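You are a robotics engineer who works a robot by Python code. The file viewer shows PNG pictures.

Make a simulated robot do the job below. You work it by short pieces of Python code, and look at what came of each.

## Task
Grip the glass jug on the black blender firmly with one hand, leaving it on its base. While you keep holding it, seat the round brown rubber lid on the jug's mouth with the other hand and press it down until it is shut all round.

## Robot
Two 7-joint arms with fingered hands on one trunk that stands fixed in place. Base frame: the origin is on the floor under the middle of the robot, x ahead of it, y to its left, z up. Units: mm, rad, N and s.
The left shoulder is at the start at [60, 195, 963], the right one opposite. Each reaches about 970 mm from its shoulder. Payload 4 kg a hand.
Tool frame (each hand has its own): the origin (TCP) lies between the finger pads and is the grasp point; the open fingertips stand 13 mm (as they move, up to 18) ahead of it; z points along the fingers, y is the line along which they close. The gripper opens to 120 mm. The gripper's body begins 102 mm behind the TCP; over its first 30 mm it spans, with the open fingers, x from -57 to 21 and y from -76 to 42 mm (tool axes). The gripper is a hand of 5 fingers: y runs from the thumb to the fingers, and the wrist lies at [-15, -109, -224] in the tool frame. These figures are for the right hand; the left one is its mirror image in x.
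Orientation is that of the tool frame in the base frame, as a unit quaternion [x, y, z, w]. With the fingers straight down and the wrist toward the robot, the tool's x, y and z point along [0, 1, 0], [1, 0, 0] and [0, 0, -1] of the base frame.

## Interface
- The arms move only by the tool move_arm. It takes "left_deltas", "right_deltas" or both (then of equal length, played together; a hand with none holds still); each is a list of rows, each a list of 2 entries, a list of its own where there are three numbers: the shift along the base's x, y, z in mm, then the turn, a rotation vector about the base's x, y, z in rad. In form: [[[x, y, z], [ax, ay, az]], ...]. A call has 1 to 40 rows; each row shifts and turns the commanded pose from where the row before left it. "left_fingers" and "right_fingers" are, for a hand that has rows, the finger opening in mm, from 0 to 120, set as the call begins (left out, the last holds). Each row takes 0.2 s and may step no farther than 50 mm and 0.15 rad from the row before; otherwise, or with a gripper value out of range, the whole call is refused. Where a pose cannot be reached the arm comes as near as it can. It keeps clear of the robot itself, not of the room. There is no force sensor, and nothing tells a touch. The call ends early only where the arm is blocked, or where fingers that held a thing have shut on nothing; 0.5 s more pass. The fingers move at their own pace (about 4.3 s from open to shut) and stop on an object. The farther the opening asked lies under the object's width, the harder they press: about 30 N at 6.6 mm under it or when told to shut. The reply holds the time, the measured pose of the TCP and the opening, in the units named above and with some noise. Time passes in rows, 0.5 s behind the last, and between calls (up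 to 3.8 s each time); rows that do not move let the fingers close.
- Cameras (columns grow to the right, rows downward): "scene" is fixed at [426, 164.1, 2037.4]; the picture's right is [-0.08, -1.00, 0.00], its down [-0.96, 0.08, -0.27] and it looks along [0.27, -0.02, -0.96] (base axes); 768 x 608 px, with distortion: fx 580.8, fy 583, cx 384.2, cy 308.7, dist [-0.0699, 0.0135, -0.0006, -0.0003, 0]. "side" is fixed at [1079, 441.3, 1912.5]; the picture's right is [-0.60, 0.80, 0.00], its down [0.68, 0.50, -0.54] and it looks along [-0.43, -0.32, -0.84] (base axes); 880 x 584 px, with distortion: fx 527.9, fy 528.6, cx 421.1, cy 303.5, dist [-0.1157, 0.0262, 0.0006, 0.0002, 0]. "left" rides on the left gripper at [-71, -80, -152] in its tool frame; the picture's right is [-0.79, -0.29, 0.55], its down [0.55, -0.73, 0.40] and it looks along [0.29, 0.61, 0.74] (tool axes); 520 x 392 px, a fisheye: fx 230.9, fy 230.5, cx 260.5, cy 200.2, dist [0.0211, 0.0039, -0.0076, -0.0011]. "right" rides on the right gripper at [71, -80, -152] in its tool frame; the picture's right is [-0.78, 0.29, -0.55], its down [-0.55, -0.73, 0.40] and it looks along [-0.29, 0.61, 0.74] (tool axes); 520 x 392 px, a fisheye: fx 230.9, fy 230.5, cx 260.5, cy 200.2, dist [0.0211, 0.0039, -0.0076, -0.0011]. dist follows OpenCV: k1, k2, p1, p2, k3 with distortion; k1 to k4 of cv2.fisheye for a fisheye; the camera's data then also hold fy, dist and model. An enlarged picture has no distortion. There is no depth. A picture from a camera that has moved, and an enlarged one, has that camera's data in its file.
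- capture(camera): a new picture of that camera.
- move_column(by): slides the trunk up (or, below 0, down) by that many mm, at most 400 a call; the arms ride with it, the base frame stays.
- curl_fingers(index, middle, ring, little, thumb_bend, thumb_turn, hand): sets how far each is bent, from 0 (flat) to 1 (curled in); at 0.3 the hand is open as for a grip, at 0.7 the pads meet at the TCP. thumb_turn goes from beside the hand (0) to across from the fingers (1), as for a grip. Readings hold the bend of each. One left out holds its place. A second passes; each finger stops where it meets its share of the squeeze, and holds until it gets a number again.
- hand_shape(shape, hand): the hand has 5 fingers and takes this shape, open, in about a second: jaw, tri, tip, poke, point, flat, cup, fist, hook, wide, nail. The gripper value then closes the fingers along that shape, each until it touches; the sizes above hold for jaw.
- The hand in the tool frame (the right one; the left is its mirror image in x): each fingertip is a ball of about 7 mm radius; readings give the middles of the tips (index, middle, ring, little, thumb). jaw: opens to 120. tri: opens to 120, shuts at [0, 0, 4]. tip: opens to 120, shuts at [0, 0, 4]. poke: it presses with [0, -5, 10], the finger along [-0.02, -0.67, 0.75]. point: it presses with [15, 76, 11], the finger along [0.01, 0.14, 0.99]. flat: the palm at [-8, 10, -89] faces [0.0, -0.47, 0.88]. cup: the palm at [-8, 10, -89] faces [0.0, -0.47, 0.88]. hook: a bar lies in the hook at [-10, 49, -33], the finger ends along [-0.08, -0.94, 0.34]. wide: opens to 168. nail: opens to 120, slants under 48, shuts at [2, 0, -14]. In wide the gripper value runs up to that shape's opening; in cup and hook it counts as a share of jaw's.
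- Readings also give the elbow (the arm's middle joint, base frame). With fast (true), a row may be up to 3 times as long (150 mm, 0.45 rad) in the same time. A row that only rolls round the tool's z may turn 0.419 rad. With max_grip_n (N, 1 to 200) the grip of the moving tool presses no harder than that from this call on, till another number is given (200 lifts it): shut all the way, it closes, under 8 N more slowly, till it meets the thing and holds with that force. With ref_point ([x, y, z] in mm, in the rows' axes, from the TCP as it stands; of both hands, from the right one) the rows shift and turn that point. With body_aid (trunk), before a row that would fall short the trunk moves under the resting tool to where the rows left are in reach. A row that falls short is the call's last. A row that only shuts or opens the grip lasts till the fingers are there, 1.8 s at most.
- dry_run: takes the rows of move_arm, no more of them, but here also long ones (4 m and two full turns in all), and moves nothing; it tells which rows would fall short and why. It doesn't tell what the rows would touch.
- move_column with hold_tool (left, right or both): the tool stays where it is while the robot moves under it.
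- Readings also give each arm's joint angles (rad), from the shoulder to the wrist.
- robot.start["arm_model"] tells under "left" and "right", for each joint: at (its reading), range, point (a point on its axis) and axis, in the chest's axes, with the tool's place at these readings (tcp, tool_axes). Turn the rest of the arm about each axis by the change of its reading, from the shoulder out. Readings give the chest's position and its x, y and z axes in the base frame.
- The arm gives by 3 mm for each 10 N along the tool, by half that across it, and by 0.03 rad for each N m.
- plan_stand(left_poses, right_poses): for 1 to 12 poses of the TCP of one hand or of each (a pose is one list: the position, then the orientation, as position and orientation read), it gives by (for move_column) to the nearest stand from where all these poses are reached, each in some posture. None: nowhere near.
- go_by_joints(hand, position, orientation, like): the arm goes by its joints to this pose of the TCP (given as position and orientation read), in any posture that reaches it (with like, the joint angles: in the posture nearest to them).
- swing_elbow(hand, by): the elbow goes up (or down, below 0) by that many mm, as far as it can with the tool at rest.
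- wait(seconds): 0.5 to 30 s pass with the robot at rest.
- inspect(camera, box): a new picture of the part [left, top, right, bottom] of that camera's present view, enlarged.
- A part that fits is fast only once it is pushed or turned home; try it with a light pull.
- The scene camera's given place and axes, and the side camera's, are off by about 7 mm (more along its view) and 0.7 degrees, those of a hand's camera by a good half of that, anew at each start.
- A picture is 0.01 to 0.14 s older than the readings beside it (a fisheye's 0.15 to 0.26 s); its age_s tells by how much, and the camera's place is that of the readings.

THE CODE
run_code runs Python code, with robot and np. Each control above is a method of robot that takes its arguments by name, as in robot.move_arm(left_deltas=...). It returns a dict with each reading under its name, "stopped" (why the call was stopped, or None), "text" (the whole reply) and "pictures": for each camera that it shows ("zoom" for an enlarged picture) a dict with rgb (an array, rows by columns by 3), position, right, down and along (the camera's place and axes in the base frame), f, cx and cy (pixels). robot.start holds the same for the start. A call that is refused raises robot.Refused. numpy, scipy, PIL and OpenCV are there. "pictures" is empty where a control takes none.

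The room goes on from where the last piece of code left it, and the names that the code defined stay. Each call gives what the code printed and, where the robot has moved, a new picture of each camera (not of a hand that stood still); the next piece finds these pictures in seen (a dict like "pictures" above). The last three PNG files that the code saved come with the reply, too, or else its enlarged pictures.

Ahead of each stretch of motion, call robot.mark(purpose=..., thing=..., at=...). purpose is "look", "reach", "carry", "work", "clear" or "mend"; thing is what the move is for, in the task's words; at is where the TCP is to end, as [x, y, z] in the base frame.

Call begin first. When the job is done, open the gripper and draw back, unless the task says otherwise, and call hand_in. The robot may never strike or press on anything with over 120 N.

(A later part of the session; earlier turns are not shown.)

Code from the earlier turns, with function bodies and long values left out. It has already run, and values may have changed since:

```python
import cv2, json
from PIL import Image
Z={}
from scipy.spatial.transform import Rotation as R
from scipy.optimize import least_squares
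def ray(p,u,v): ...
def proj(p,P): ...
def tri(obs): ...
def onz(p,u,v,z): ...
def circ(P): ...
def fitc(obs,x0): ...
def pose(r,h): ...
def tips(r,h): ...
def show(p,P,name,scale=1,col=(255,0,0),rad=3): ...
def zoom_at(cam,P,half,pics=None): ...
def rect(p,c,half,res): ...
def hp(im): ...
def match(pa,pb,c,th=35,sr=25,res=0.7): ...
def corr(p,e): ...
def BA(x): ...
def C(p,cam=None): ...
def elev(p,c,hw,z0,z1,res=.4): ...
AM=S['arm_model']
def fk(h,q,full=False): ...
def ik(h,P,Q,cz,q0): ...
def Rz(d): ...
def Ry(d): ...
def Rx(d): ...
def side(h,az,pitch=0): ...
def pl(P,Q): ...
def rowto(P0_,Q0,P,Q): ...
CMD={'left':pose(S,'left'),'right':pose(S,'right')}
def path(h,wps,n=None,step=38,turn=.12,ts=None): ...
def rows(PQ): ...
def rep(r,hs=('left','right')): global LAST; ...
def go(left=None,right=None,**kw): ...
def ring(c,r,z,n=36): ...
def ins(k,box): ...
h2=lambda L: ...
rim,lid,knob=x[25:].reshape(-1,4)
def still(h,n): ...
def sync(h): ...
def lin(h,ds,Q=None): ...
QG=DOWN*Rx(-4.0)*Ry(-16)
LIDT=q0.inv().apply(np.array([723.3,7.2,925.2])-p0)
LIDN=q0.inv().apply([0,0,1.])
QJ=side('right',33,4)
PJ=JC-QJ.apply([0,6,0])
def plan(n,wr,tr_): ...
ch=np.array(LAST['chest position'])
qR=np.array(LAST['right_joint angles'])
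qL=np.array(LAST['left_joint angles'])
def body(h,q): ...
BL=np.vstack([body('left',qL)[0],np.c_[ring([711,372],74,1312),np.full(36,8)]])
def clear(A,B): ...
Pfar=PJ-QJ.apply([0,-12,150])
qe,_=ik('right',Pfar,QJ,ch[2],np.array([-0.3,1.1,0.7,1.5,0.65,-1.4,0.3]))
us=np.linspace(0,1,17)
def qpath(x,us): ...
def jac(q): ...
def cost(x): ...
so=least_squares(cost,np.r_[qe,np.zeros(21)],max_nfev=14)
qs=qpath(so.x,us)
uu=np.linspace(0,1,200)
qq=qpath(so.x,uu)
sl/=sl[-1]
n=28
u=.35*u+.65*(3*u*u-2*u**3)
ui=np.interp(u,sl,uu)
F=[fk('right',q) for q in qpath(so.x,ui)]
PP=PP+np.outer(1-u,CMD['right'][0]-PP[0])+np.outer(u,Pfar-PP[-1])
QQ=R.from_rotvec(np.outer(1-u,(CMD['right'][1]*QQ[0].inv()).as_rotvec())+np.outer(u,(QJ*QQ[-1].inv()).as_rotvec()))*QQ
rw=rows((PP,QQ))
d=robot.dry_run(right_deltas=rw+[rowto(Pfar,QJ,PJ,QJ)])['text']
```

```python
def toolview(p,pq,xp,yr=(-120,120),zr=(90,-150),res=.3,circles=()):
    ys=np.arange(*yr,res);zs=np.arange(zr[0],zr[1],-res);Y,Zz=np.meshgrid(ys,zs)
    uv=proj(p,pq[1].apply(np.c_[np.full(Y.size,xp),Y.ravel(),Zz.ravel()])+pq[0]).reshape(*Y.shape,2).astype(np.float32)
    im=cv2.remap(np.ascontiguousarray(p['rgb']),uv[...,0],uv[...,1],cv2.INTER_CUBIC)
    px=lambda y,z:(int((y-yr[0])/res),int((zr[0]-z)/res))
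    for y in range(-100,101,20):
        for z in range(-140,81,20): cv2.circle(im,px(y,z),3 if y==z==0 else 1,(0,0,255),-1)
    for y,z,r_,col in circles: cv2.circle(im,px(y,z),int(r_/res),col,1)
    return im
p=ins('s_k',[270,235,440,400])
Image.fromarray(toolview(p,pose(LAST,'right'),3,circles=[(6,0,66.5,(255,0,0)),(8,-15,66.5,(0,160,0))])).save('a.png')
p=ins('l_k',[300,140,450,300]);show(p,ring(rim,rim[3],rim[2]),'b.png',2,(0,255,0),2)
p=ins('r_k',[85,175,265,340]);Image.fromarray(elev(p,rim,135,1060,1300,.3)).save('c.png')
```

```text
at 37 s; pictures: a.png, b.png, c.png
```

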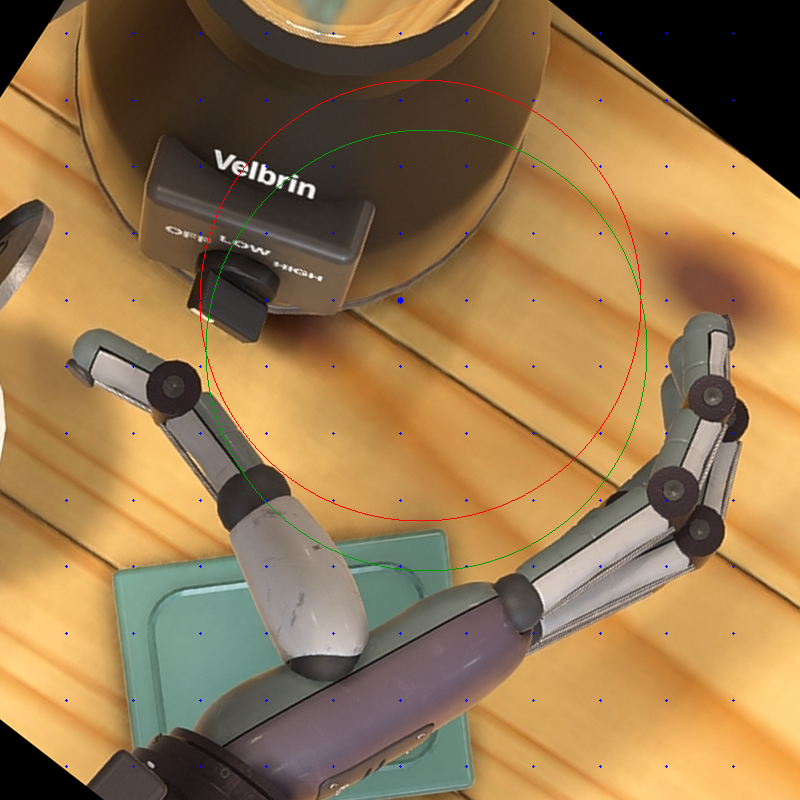

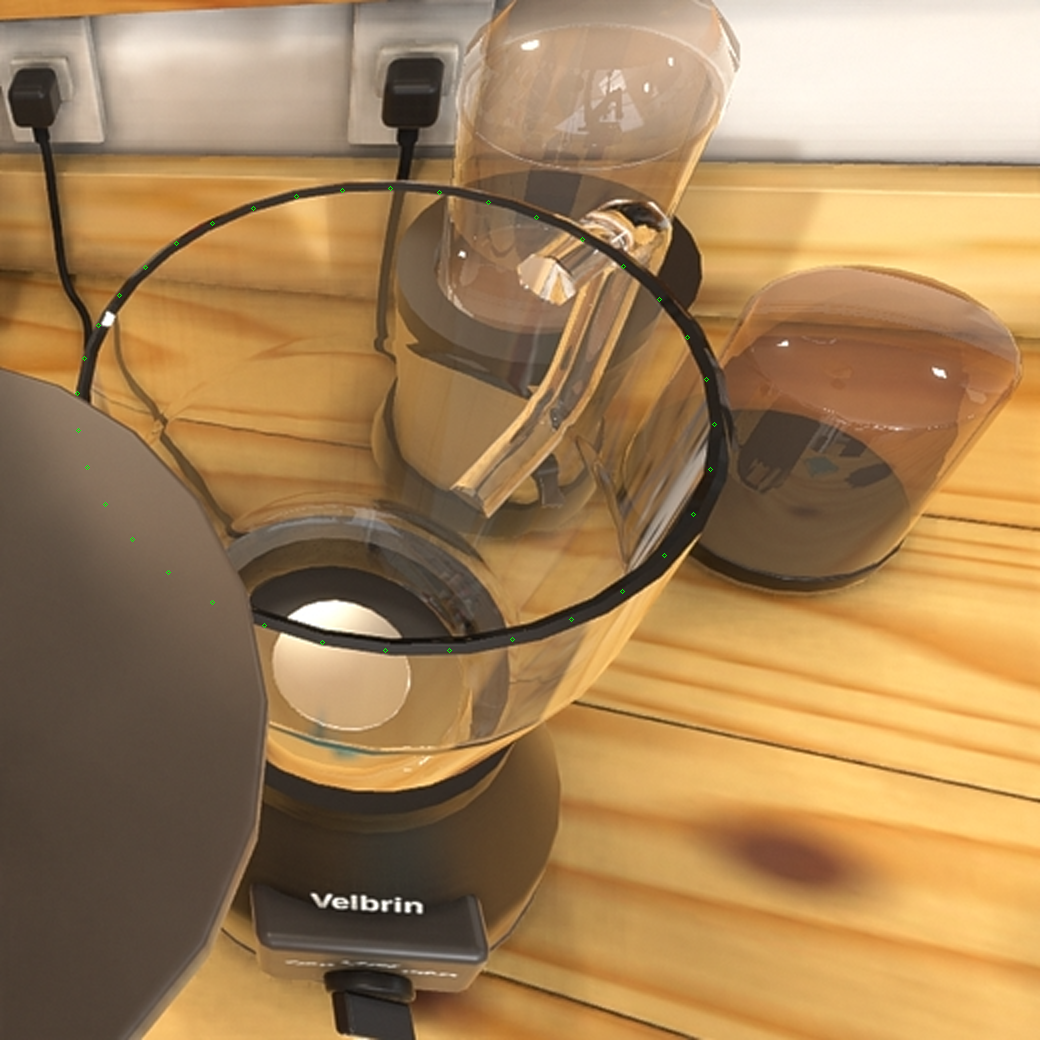

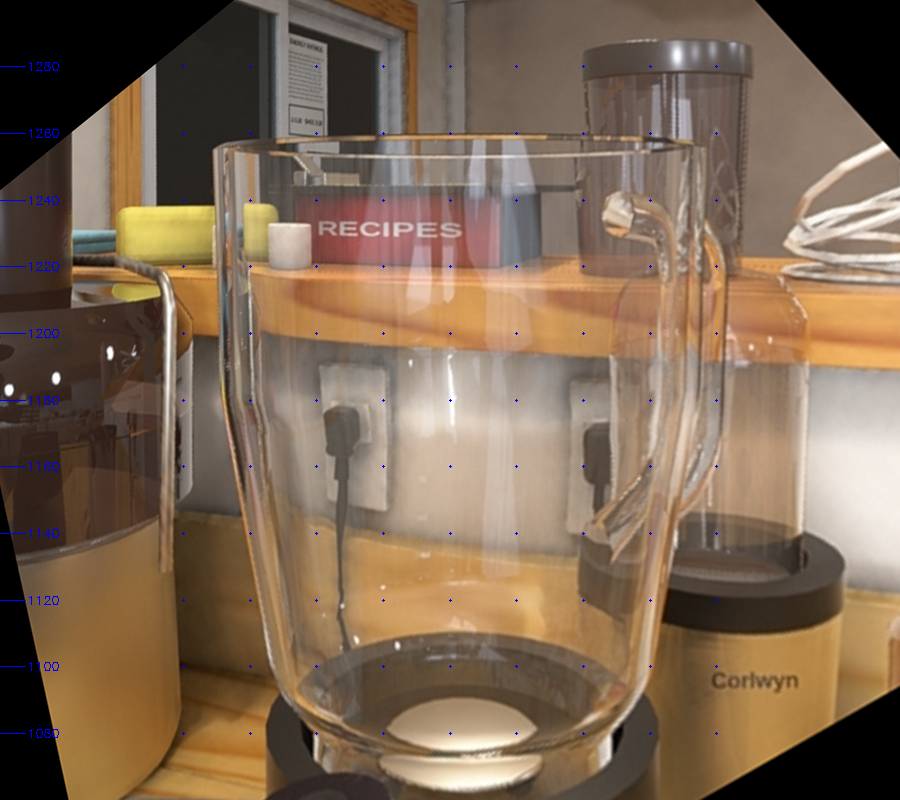

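```python
QJ=side('right',35,3);JC=np.array([834.,294,1147.]);PJ=JC-QJ.apply([0,10.5,-9]);sync('right')
pr_=path('right',[(JC-QJ.apply([0,5,50]),QJ),(PJ,QJ)],n=12,ts=[0,.5,1])
pr_=(np.vstack([pr_[0],PJ]),R.concatenate([pr_[1],QJ]))
d=robot.dry_run(right_deltas=rows(pr_))['text'];print(d[:300])
if 'every row' in d:
    r=go(right=pr_)
    pq=pose(r,'right');cc=pq[1].inv().apply(JC-pq[0]);print(cc)
    Image.fromarray(toolview(ins('s_l',[200,150,380,340]),pq,3,circles=[(cc[1],cc[2],64.5,(255,0,0))])).save('a.png')
    Image.fromarray(toolview(ins('l_l',[290,150,460,340]),pq,3,circles=[(cc[1],cc[2],64.5,(255,0,0))])).save('b.png')
```

```text
every row is in reach
right fingertips at the last pose, as now bent (base frame): [[878.0, 227.0, 1154.0], [877.0, 227.0, 1137.0], [873.0, 223.0, 1120.0], [856.0, 212.0, 1103.0], [770.0, 374.0, 1148.0]]
t 40.5 stopped None chest [2.6, 2.1, 1167.6]
left [ 715.   366.  1332.6] err [0.  1.  2.6] [ 0.03 -0.09  0.05] w 38.8 bend [0.59, 0.56, 0.6, 0.61, 0.58, 1.0] 
  q [0.183, 0.337, 0.344, 1.267, -0.878, 0.949, 1.035] elbow [206.9, 314.5, 1467.0] 
  tips [[-5.9, 24.2, 5.6], [11.2, 29.2, 3.8], [27.0, 23.2, 0.3], [42.2, 23.6, -14.6], [-0.7, -26.3, 2.5]] 
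  base [[738.5, 375.8, 1330.6], [731.9, 392.2, 1328.0], [717.1, 401.0, 1326.5], [705.1, 415.4, 1336.7], [695.6, 348.5, 1328.5]]
right [ 835.4  307.3 1145.4] err [ 0.1 -0.5 -1.1] [-0.09  0.03 -0.08] w 168.1 bend [0.17, 0.19, 0.16, 0.04, 0.0, 0.96] 
  q [-0.66, 1.559, 0.264, 0.379, 1.004, -0.857, 0.07] elbow [332.1, 24.9, 1216.2] 
  tips [[5.9, 91.0, -12.3], [-10.9, 91.0, -12.5], [-28.9, 92.0, -17.4], [-45.8, 91.7, -36.1], [-0.6, -91.3, -15.8]] 
  base [[877.7, 225.8, 1152.0], [876.8, 225.2, 1135.3], [872.6, 221.0, 1117.6], [856.3, 210.0, 1101.7], [770.2, 373.1, 1145.6]]
[ 1.1183 10.1051 -8.8344]
at 41 s; pictures: scene, right, side, a.png, b.png
```

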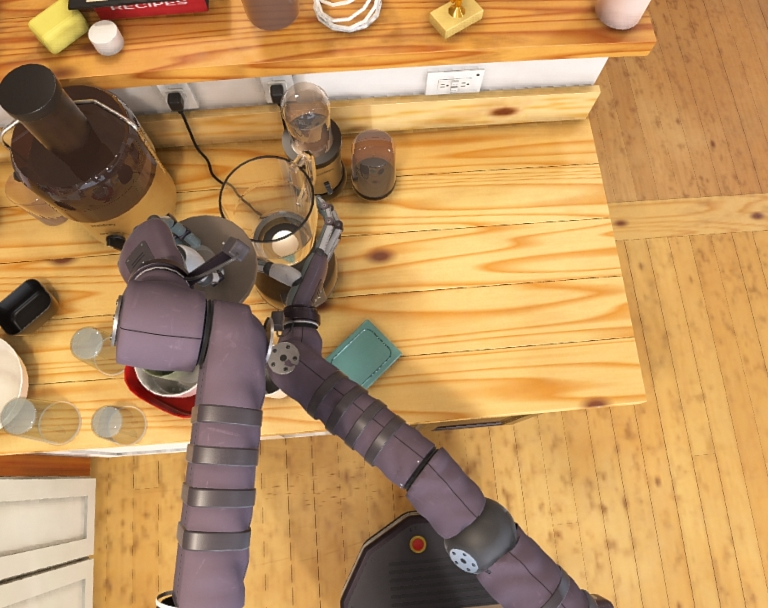

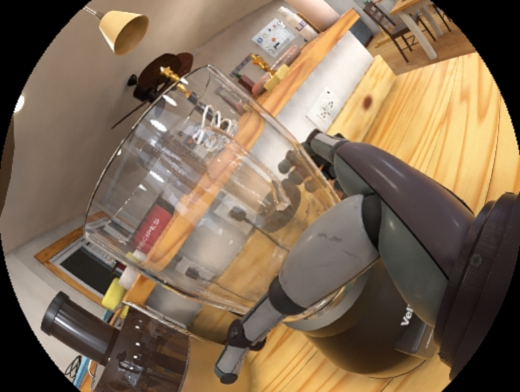

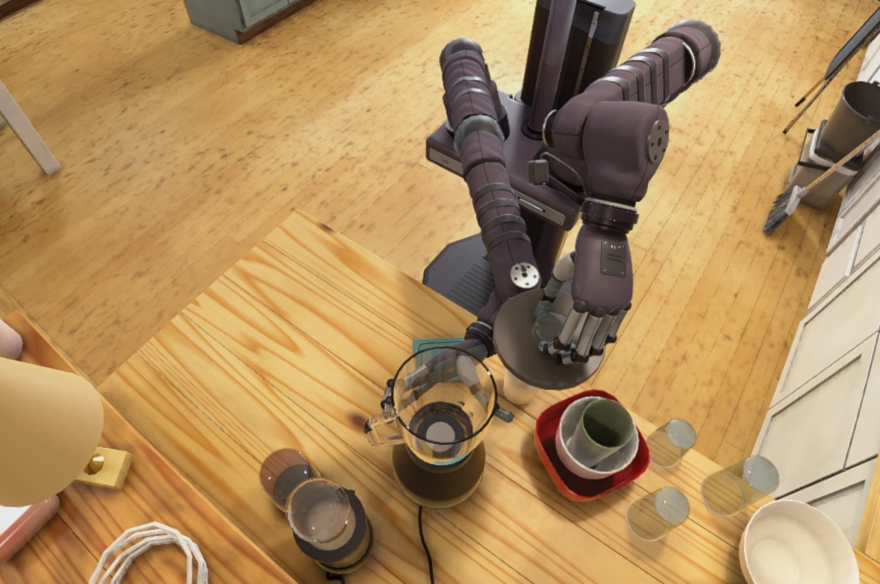

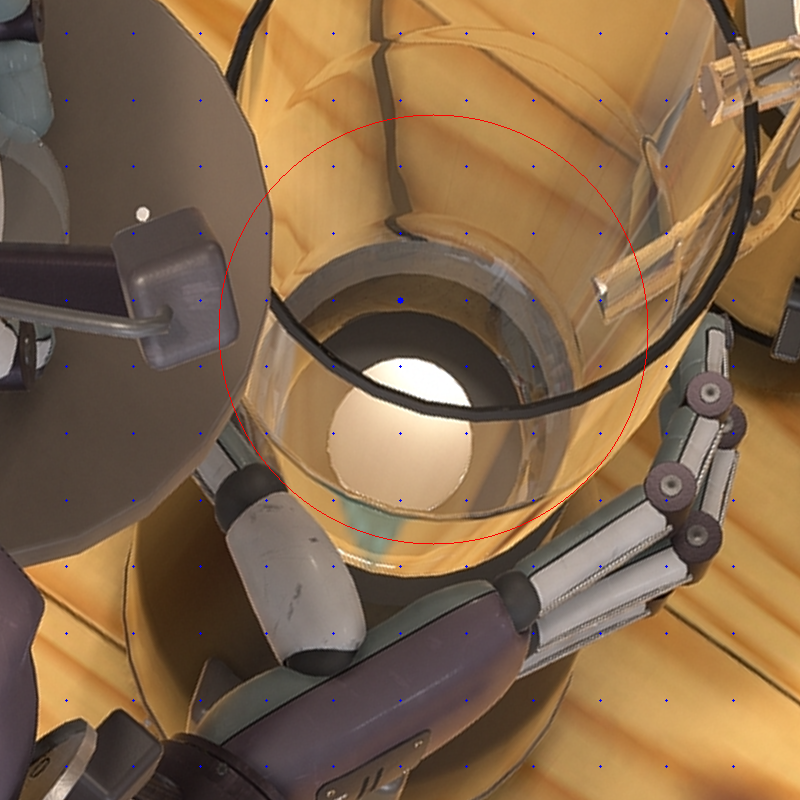

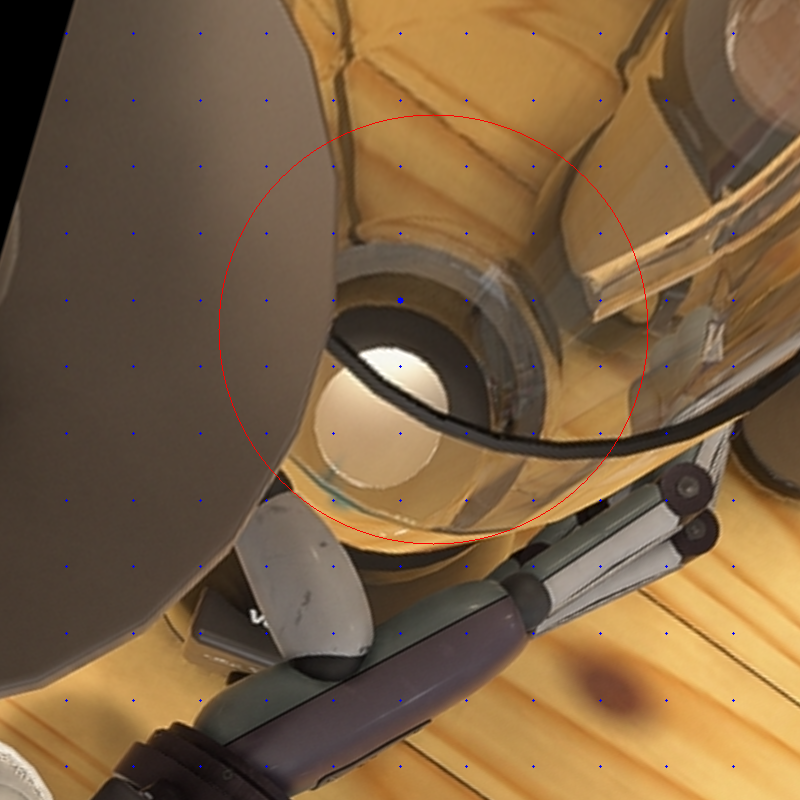

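```python
sync('right')
r=go(right=still('right',8),right_fingers=0)
pq=pose(r,'right');cc=pq[1].inv().apply(JC-pq[0]);print(cc)
Image.fromarray(toolview(ins('s_m',[200,150,380,340]),pq,3,circles=[(cc[1],cc[2],64.5,(255,0,0))])).save('a.png')
show(ins('d_m',[350,285,620,520]),ring(rim,rim[3],rim[2]),'b.png',1,(0,255,0),2)
show(ins('l_m',[300,140,450,300]),ring(rim,rim[3],rim[2]),'c.png',2,(0,255,0),2)
```

```text
t 44.4 stopped None chest [2.5, 2.3, 1167.6]
left [ 715.   366.1 1332.6] err [0.  1.1 2.6] [ 0.03 -0.09  0.05] w 38.4 bend [0.59, 0.56, 0.6, 0.61, 0.59, 1.0] 
  q [0.183, 0.337, 0.342, 1.267, -0.878, 0.949, 1.035] elbow [209.3, 318.5, 1465.9] 
  tips [[-5.9, 24.2, 5.6], [11.2, 29.2, 3.8], [26.6, 21.5, 0.5], [42.2, 23.6, -14.6], [-0.5, -27.1, 3.8]] 
  base [[738.5, 375.9, 1330.6], [731.9, 392.3, 1328.0], [716.1, 399.7, 1326.3], [705.1, 415.5, 1336.7], [695.2, 348.0, 1327.2]]
right [ 836.1  307.4 1146.3] err [0.7 0.1 0.9] [-0.09  0.03 -0.08] w 133.5 bend [0.25, 0.27, 0.28, 0.26, 0.39, 0.98] 
  q [-0.66, 1.56, 0.264, 0.377, 1.004, -0.859, 0.07] elbow [333.4, 25.2, 1212.1] 
  tips [[6.2, 77.5, -1.8], [-11.0, 73.3, 0.1], [-27.3, 72.4, -2.1], [-43.0, 73.1, -20.5], [-0.8, -59.9, 3.0]] 
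  base [[879.3, 243.0, 1152.7], [877.7, 247.0, 1135.4], [874.6, 246.0, 1119.2], [859.3, 234.4, 1104.5], [804.2, 358.2, 1145.3]]
[ 0.186   9.7855 -9.4164]
at 44 s; pictures: scene, right, side, a.png, b.png, c.png
```

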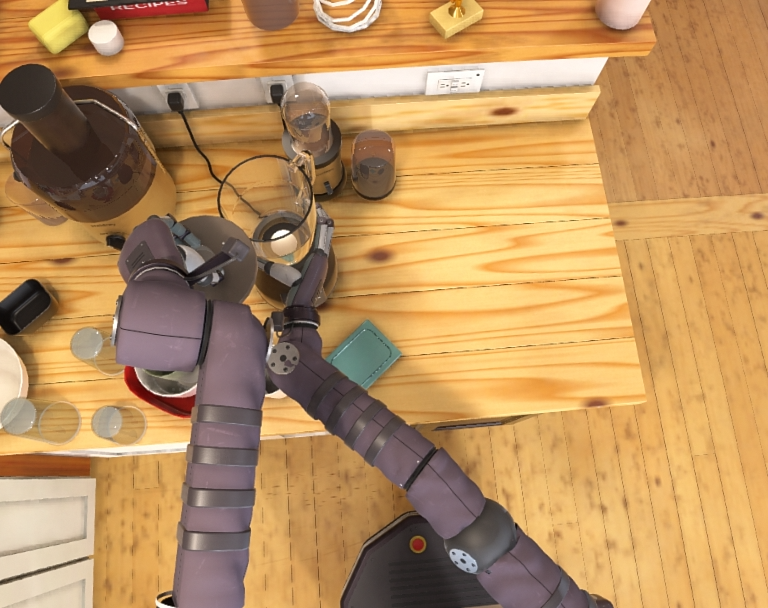

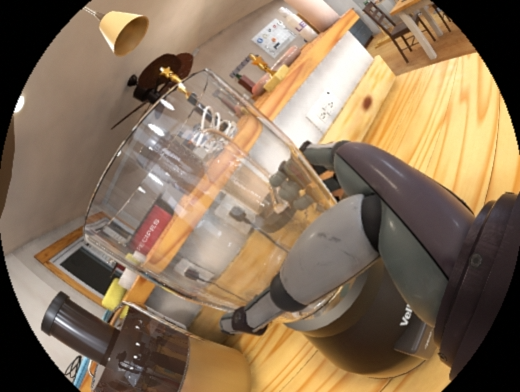

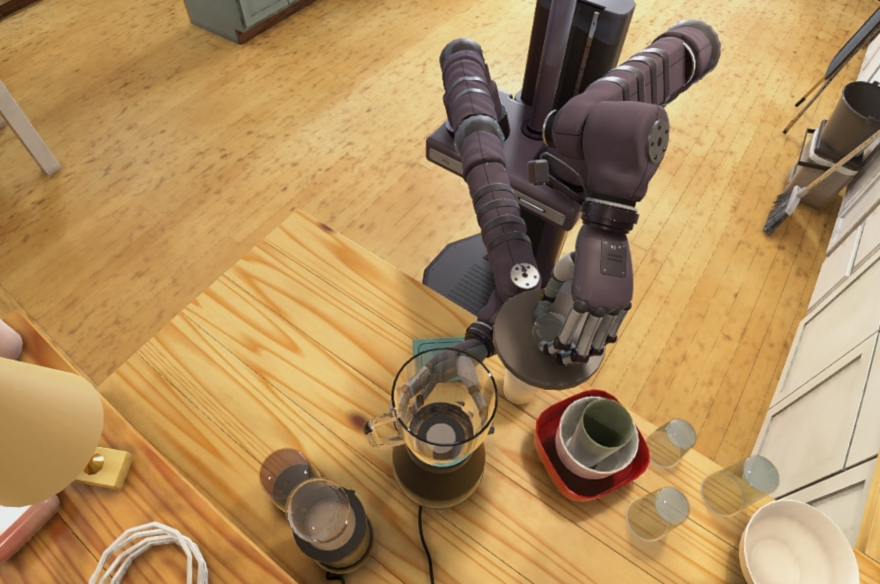

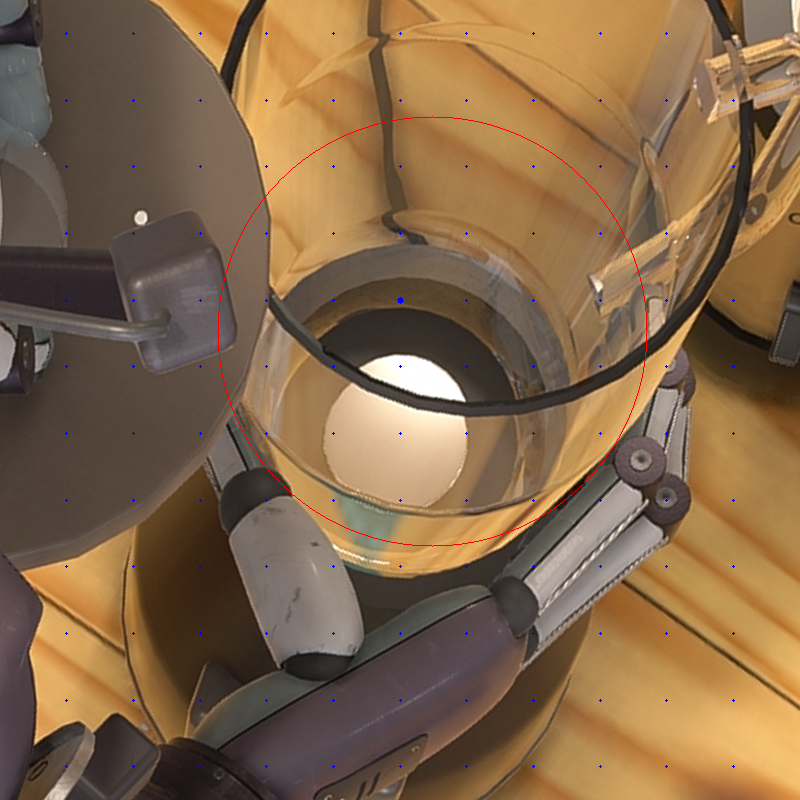

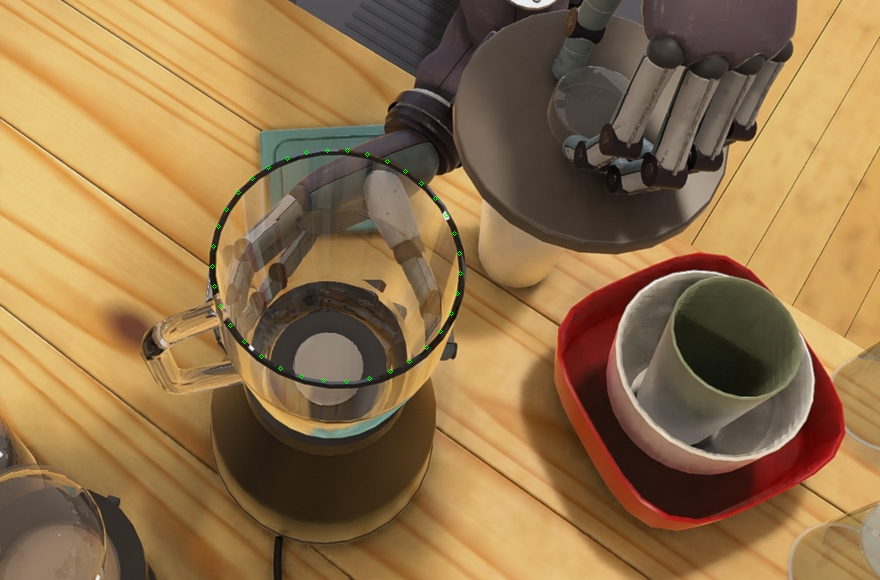

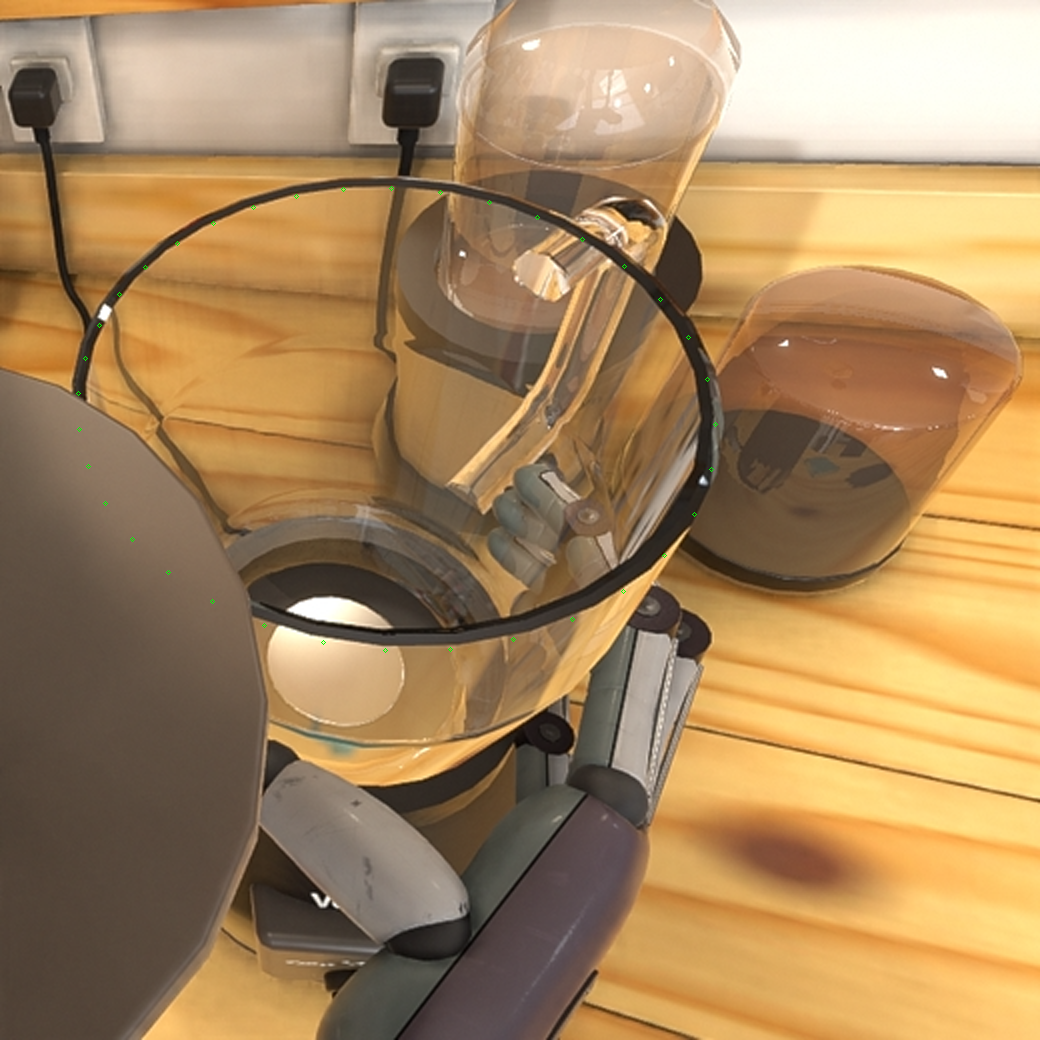

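```python
from scipy.ndimage import map_coordinates, gaussian_filter1d
def ring3(c,r,tilt,a):
    return R.from_rotvec([tilt[0],tilt[1],0]).apply(np.c_[r*np.cos(a),r*np.sin(a),0*a*r])+c
def rimpts(p,c,r):
    g=p['rgb'].astype(float).mean(2);out=[];rr=np.arange(r-8,r+8,.1)
    for a in np.linspace(0,2*np.pi,72,endpoint=False):
        uv=proj(p,ring3(c,rr,[0,0],np.full(len(rr),a)));v=map_coordinates(g,[uv[:,1],uv[:,0]],order=1,cval=0)
        lo=v.min();hi=min(v[:15].mean(),v[-15:].mean())
        if hi-lo<60: continue
        i=np.where(v<(lo+hi)/2)[0]
        if i[-1]-i[0]+1>len(i)+2: continue
        out.append(uv[int(i.mean())])
    return out
def fit3(obs,x0,fixr=None):
    def f(x):
        n=R.from_rotvec([x[4],x[5],0]).apply([0,0,1]);res=[]
        for p,pts in obs:
            for u,v in pts:
                o,d=ray(p,u,v);X=o+d*((x[:3]-o)@n)/(d@n);res.append(np.linalg.norm(X-x[:3])-x[3])
        return np.array(res)
    s=least_squares(f,x0,loss='soft_l1',f_scale=.4,x_scale=[1,1,1,1,.01,.01]);print(s.x[:4].round(2),'tilt deg',np.degrees(s.x[4:]).round(2),'med',np.median(abs(s.fun)).round(2),[len(b) for a,b in obs]);return s.x
ins('d_n',[380,335,510,455]);ins('s_n',[205,145,330,255])
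o0=[(C(Z[k]),rimpts(C(Z[k]),rim[:3],rim[3])) for k in('s_jug','d_jug','l_k')];r0=fit3(o0,np.r_[rim,0,0])
o1=[(C(Z[k]),rimpts(C(Z[k]),rim[:3]+[1,1,0],rim[3])) for k in('s_n','d_n','l_m')];r1=fit3(o1,np.r_[rim,0,0])
for p,pts in o1: print(np.round(circ([onz(p,u,v,r1[2]) for u,v in pts]),2))
p1,q1=pose(LAST,'left');LC=q1.apply(LIDT)+p1;print('lid',LC,q1.apply(LIDN))
ML=np.vstack([ring(LC,73.5,LC[2]),ring(LC,23.5,LC[2]+17.8,18)])
show(ins('d_o',[485,280,615,395]),ML,'a.png',1,(0,255,0),2)
show(ins('l_o',[180,180,360,360]),ML,'b.png',2,(0,255,0),2)
show(ins('s_o',[150,205,270,315]),ML,'c.png',1,(0,255,0),2)
```

```text
[ 833.83  294.11 1253.71   69.71] tilt deg [-0.52  0.16] med 0.18 [55, 60, 30]
[ 835.1   296.13 1253.56   69.72] tilt deg [-0.93 -0.13] med 0.2 [37, 45, 28]
[835.22 295.88  69.68   0.52]
[834.97 296.1   69.87   0.41]
[835.96 294.92  69.27   0.22]
lid [ 710.6956  372.6236 1317.6918] [-0.0034 -0.001   1.    ]
at 44 s; pictures: a.png, b.png, c.png
```

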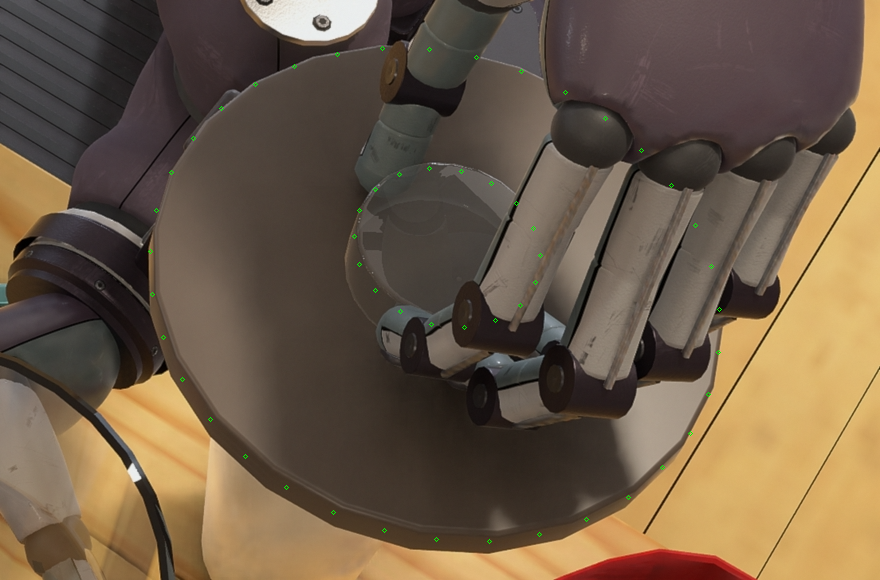

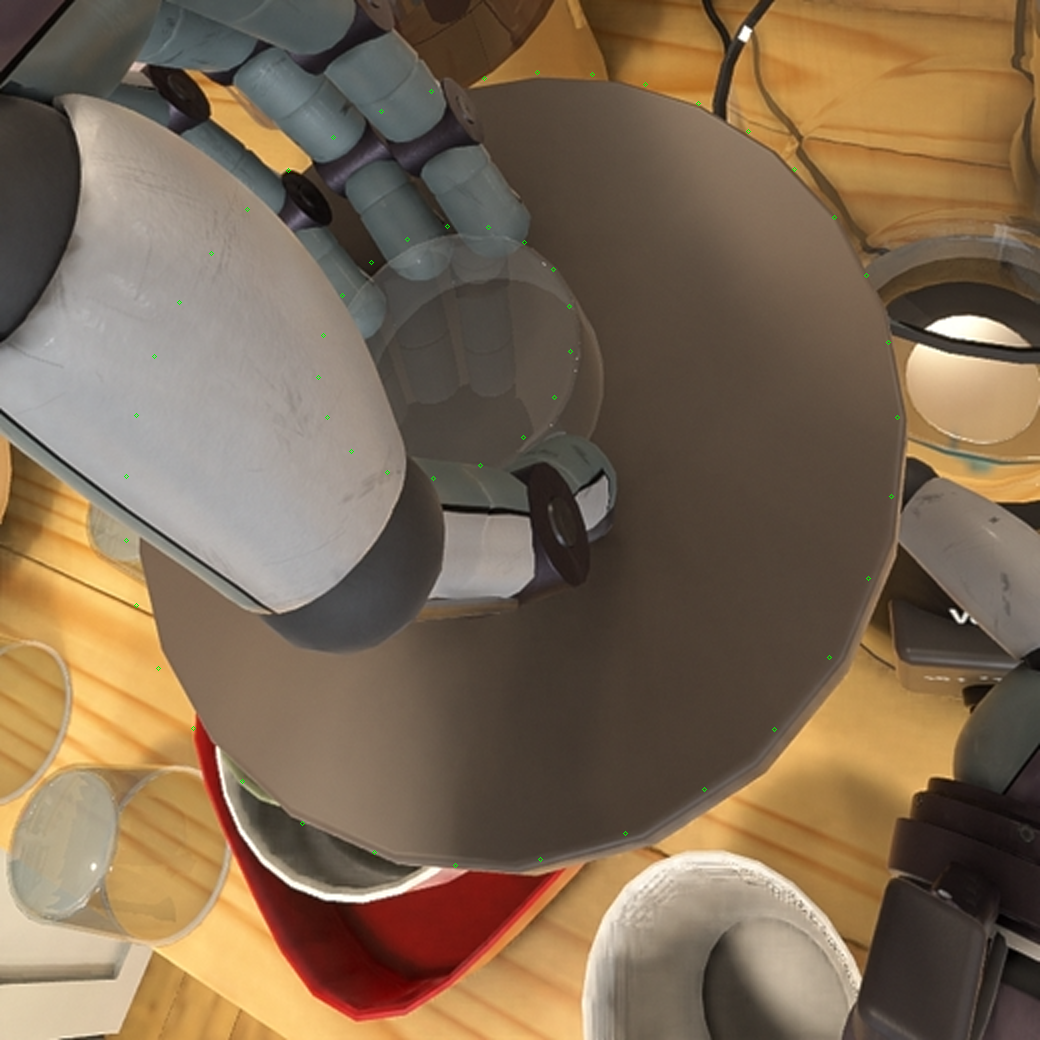

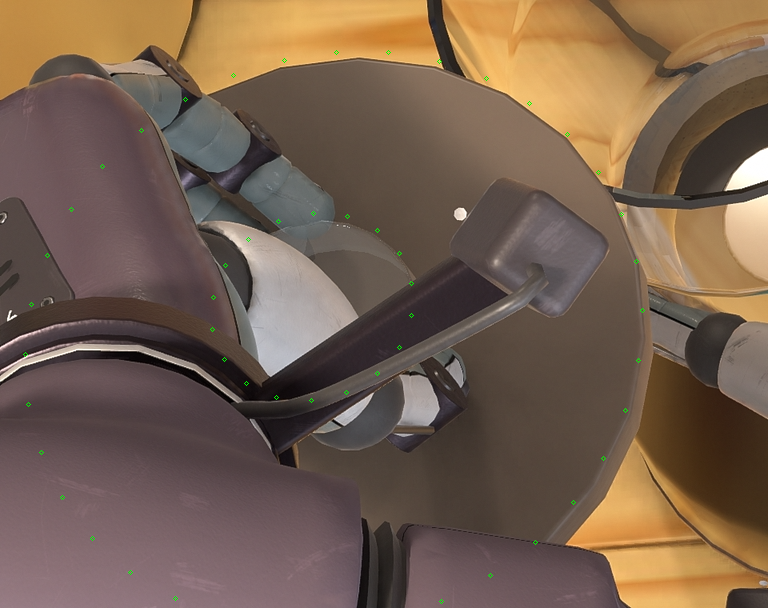

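```python
RIM=r1[:3].copy();sync('left')
LIDT=q1.inv().apply(LC+[-2,-.6,0]-p1)
QT=Rz(36)*QG
PH=RIM+[0,0,8+11.3]-QT.apply(LIDT);print(PH,np.linalg.norm(PH+QT.apply([15,-109,-224])-[61,195,1168]))
pl_=path('left',[(PH+[-48,24,22],Rz(37)*QG),(PH,QT)],n=12,ts=[0,.5,1])
pl_=(np.vstack([pl_[0],PH,PH]),R.concatenate([pl_[1],QT,QT]))
d=robot.dry_run(left_deltas=rows(pl_))['text'];print(d[:300])
if 'every row' in d:
    robot.mark(purpose='carry',thing='round brown rubber lid',at=(PH-[0,0,10]).round().tolist())
    r=go(left=pl_)
    p1,q1=pose(LAST,'left');LC=q1.apply(LIDT)+p1;print('lid',LC)
    ML=np.vstack([ring(RIM,73.5,LC[2]),ring(RIM,71.7,RIM[2])])
    show(ins('d_p',[380,335,510,455]),ML,'a.png',1,(0,255,0),2)
    show(ins('s_p',[205,140,330,255]),ML,'b.png',1,(0,255,0),2)
    Image.fromarray(elev(ins('r_p',[50,40,240,250]),RIM,100,1210,1320,.2)).save('c.png')
```

```text
[ 841.109   289.8911 1287.7597] 717.6827776967456
every row is in reach
left fingertips at the last pose, as now bent (base frame): [[865.0, 297.0, 1285.0], [860.0, 314.0, 1282.0], [845.0, 323.0, 1281.0], [835.0, 339.0, 1291.0], [821.0, 271.0, 1281.0]]
t 48.4 stopped None chest [3.4, 1.3, 1168.0]
left [ 842.9  289.3 1286.2] err [ 1.8 -0.6 -1.6] [ 0.14  0.13 -0.17] w 37.5 bend [0.59, 0.56, 0.6, 0.61, 0.58, 1.0] 
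  q [-0.014, 0.866, 0.384, 0.585, -0.997, 1.107, 0.916] elbow [350.5, 248.0, 1363.5] 
  tips [[-5.9, 24.2, 5.6], [9.9, 28.9, 3.5], [28.2, 21.9, -0.2], [42.2, 23.6, -14.6], [-0.5, -27.1, 3.8]] 
  base [[866.9, 297.7, 1284.1], [861.6, 313.4, 1282.2], [845.1, 324.4, 1280.2], [835.8, 339.1, 1290.4], [822.1, 272.4, 1280.8]]
right [ 836.2  308.  1145.8] err [0.8 0.7 0.4] [-0.11  0.11 -0.1 ] w 117.0 bend [0.26, 0.28, 0.28, 0.26, 0.38, 0.98] 
  q [-0.66, 1.559, 0.262, 0.38, 1.002, -0.859, 0.072] elbow [331.0, 28.8, 1212.7] 
  tips [[5.7, 75.6, -1.5], [-11.2, 72.7, 0.6], [-27.6, 71.1, -1.7], [-43.0, 72.7, -20.0], [-1.3, -60.2, 2.8]] 
  base [[878.5, 245.3, 1151.6], [877.8, 248.4, 1134.6], [874.2, 247.8, 1118.4], [859.5, 235.6, 1104.0], [804.0, 358.9, 1144.3]]
lid [ 836.8795  295.5973 1271.3276]
at 48 s; pictures: scene, right, left, side, a.png, b.png, c.png
```

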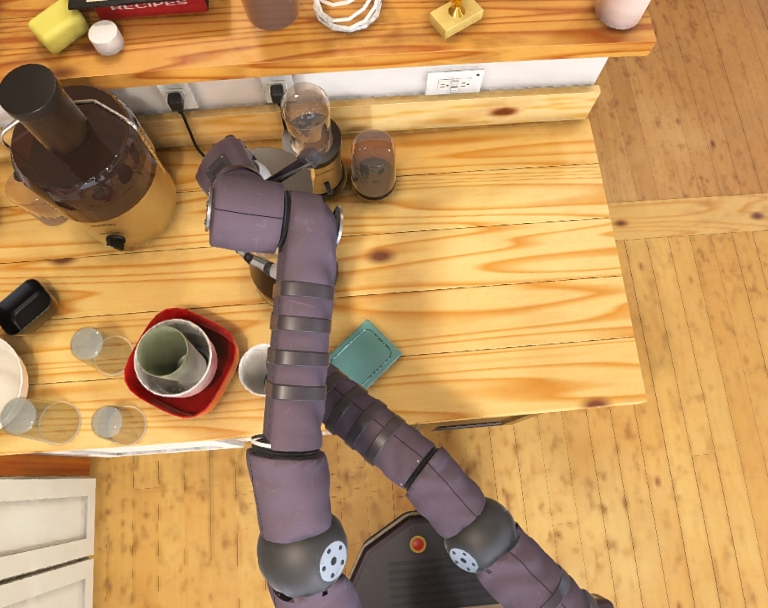

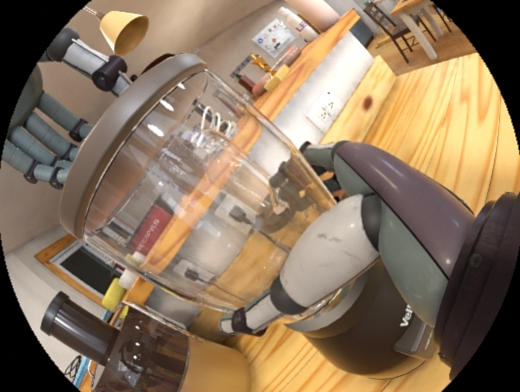

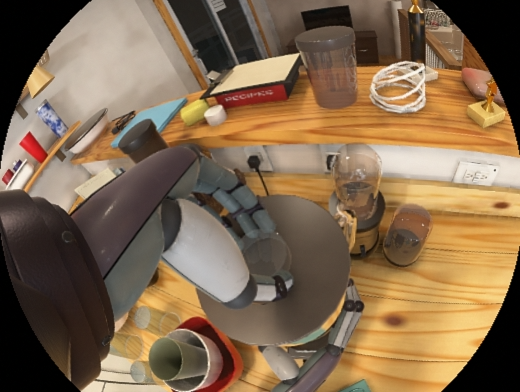

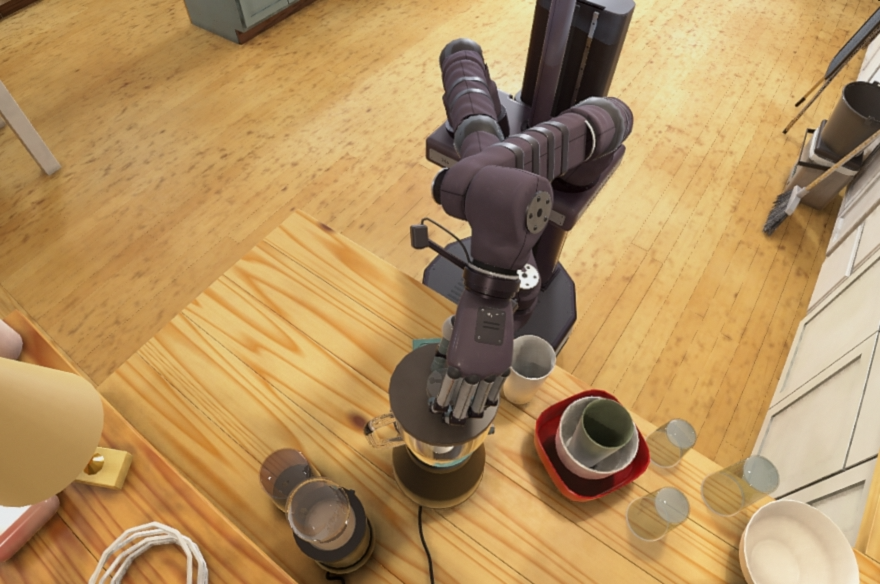

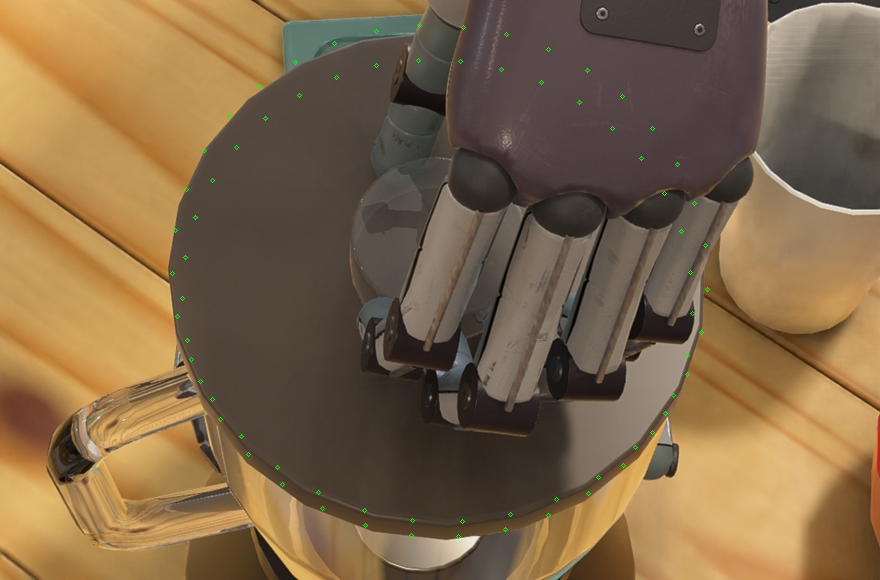

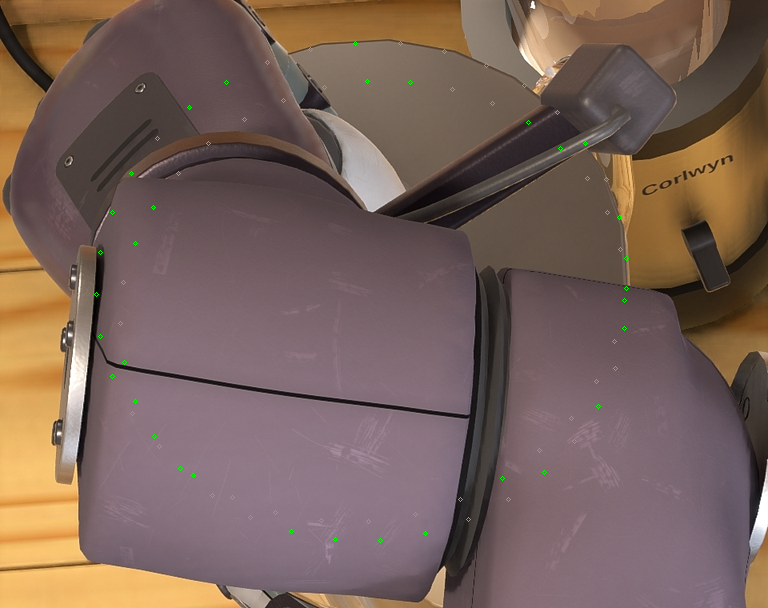

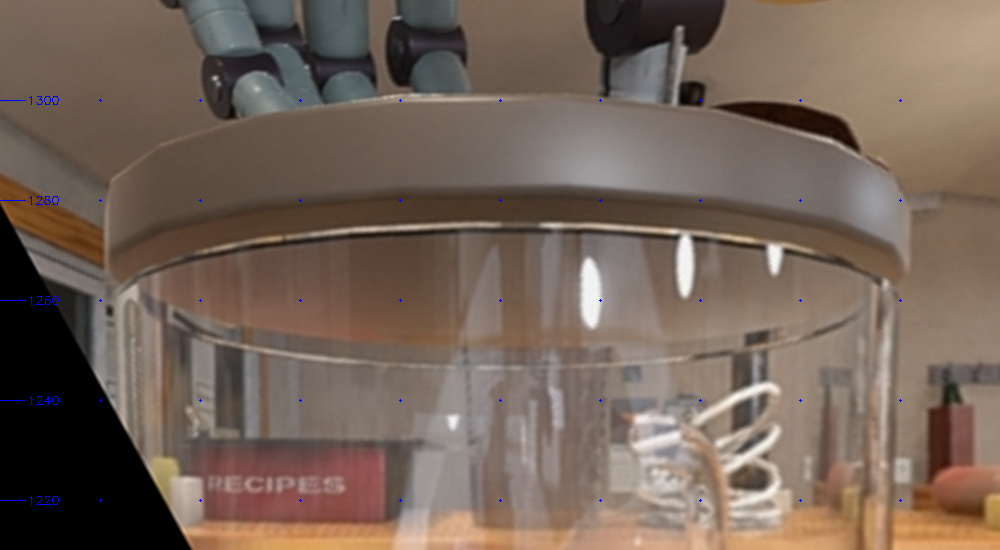

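```python
robot.mark(purpose='work',thing='round brown rubber lid',at=[842,290,1272])
sync('left');H0=CMD['left'][0].copy()
QT2=Ry(1.0)*QT;P2=H0+QT.apply(LIDT)-QT2.apply(LIDT)+[-.8,0,0]
def seq(h,L): return (np.array([CMD[h][0]]+[p for p,q in L]),R.concatenate([CMD[h][1]]+[q for p,q in L]))
r=go(left=seq('left',[(P2+[0,0,-2],QT2),(P2+[0,0,-4.5],QT2),(P2+[0,0,-7],QT2),(P2+[0,0,-9],QT2),(P2+[0,0,-9],QT2)]))
def check(k,z=None):
    p1,q1=pose(LAST,'left');LC=q1.apply(LIDT)+p1;print('lid by hand',LC)
    ML=ring(RIM,73.5,z or LC[2])
    show(ins('d_'+k,[380,335,510,455]),ML,'a.png',1,(0,255,0),2)
    Image.fromarray(elev(ins('r_'+k,[45,40,240,262]),RIM,100,1210,1320,.2)).save('c.png')
    show(ins('l_'+k,[180,180,360,360]),ML,'b.png',2,(0,255,0),2)
check('q')
```

```text
t 49.5 stopped None chest [3.0, 1.2, 1168.2]
left [ 839.5  289.2 1283.1] err [-2.9 -0.1  6. ] [-0.   -0.14 -0.2 ] w 37.9 bend [0.58, 0.55, 0.6, 0.61, 0.58, 1.0] 
  q [-0.012, 0.866, 0.38, 0.59, -0.99, 1.115, 0.913] elbow [350.5, 248.0, 1363.5] 
  tips [[-6.4, 25.5, 4.7], [9.9, 28.9, 3.5], [27.7, 23.5, 0.0], [42.2, 23.6, -14.6], [-0.5, -27.1, 3.8]] 
  base [[864.6, 298.2, 1281.8], [858.2, 313.2, 1278.8], [843.3, 324.8, 1277.1], [832.4, 339.0, 1287.3], [818.6, 272.3, 1278.0]]
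right [ 835.9  307.9 1145.8] err [0.5 0.6 0.4] [-0.16  0.01  0.  ] w 117.3 bend [0.26, 0.28, 0.29, 0.26, 0.38, 0.97] 
  q [-0.66, 1.56, 0.26, 0.379, 1.0, -0.857, 0.072] elbow [329.1, 29.2, 1216.1] 
  tips [[5.7, 75.6, -1.5], [-11.2, 72.7, 0.6], [-27.6, 71.1, -1.7], [-43.0, 72.7, -20.0], [-1.3, -60.2, 2.8]] 
  base [[878.3, 245.3, 1151.7], [877.6, 248.3, 1134.7], [874.1, 247.8, 1118.5], [859.4, 235.5, 1104.1], [803.6, 358.8, 1144.2]]
lid by hand [ 833.2941  295.4645 1268.2901]
at 49 s; pictures: scene, left, side, a.png, c.png, b.png
```

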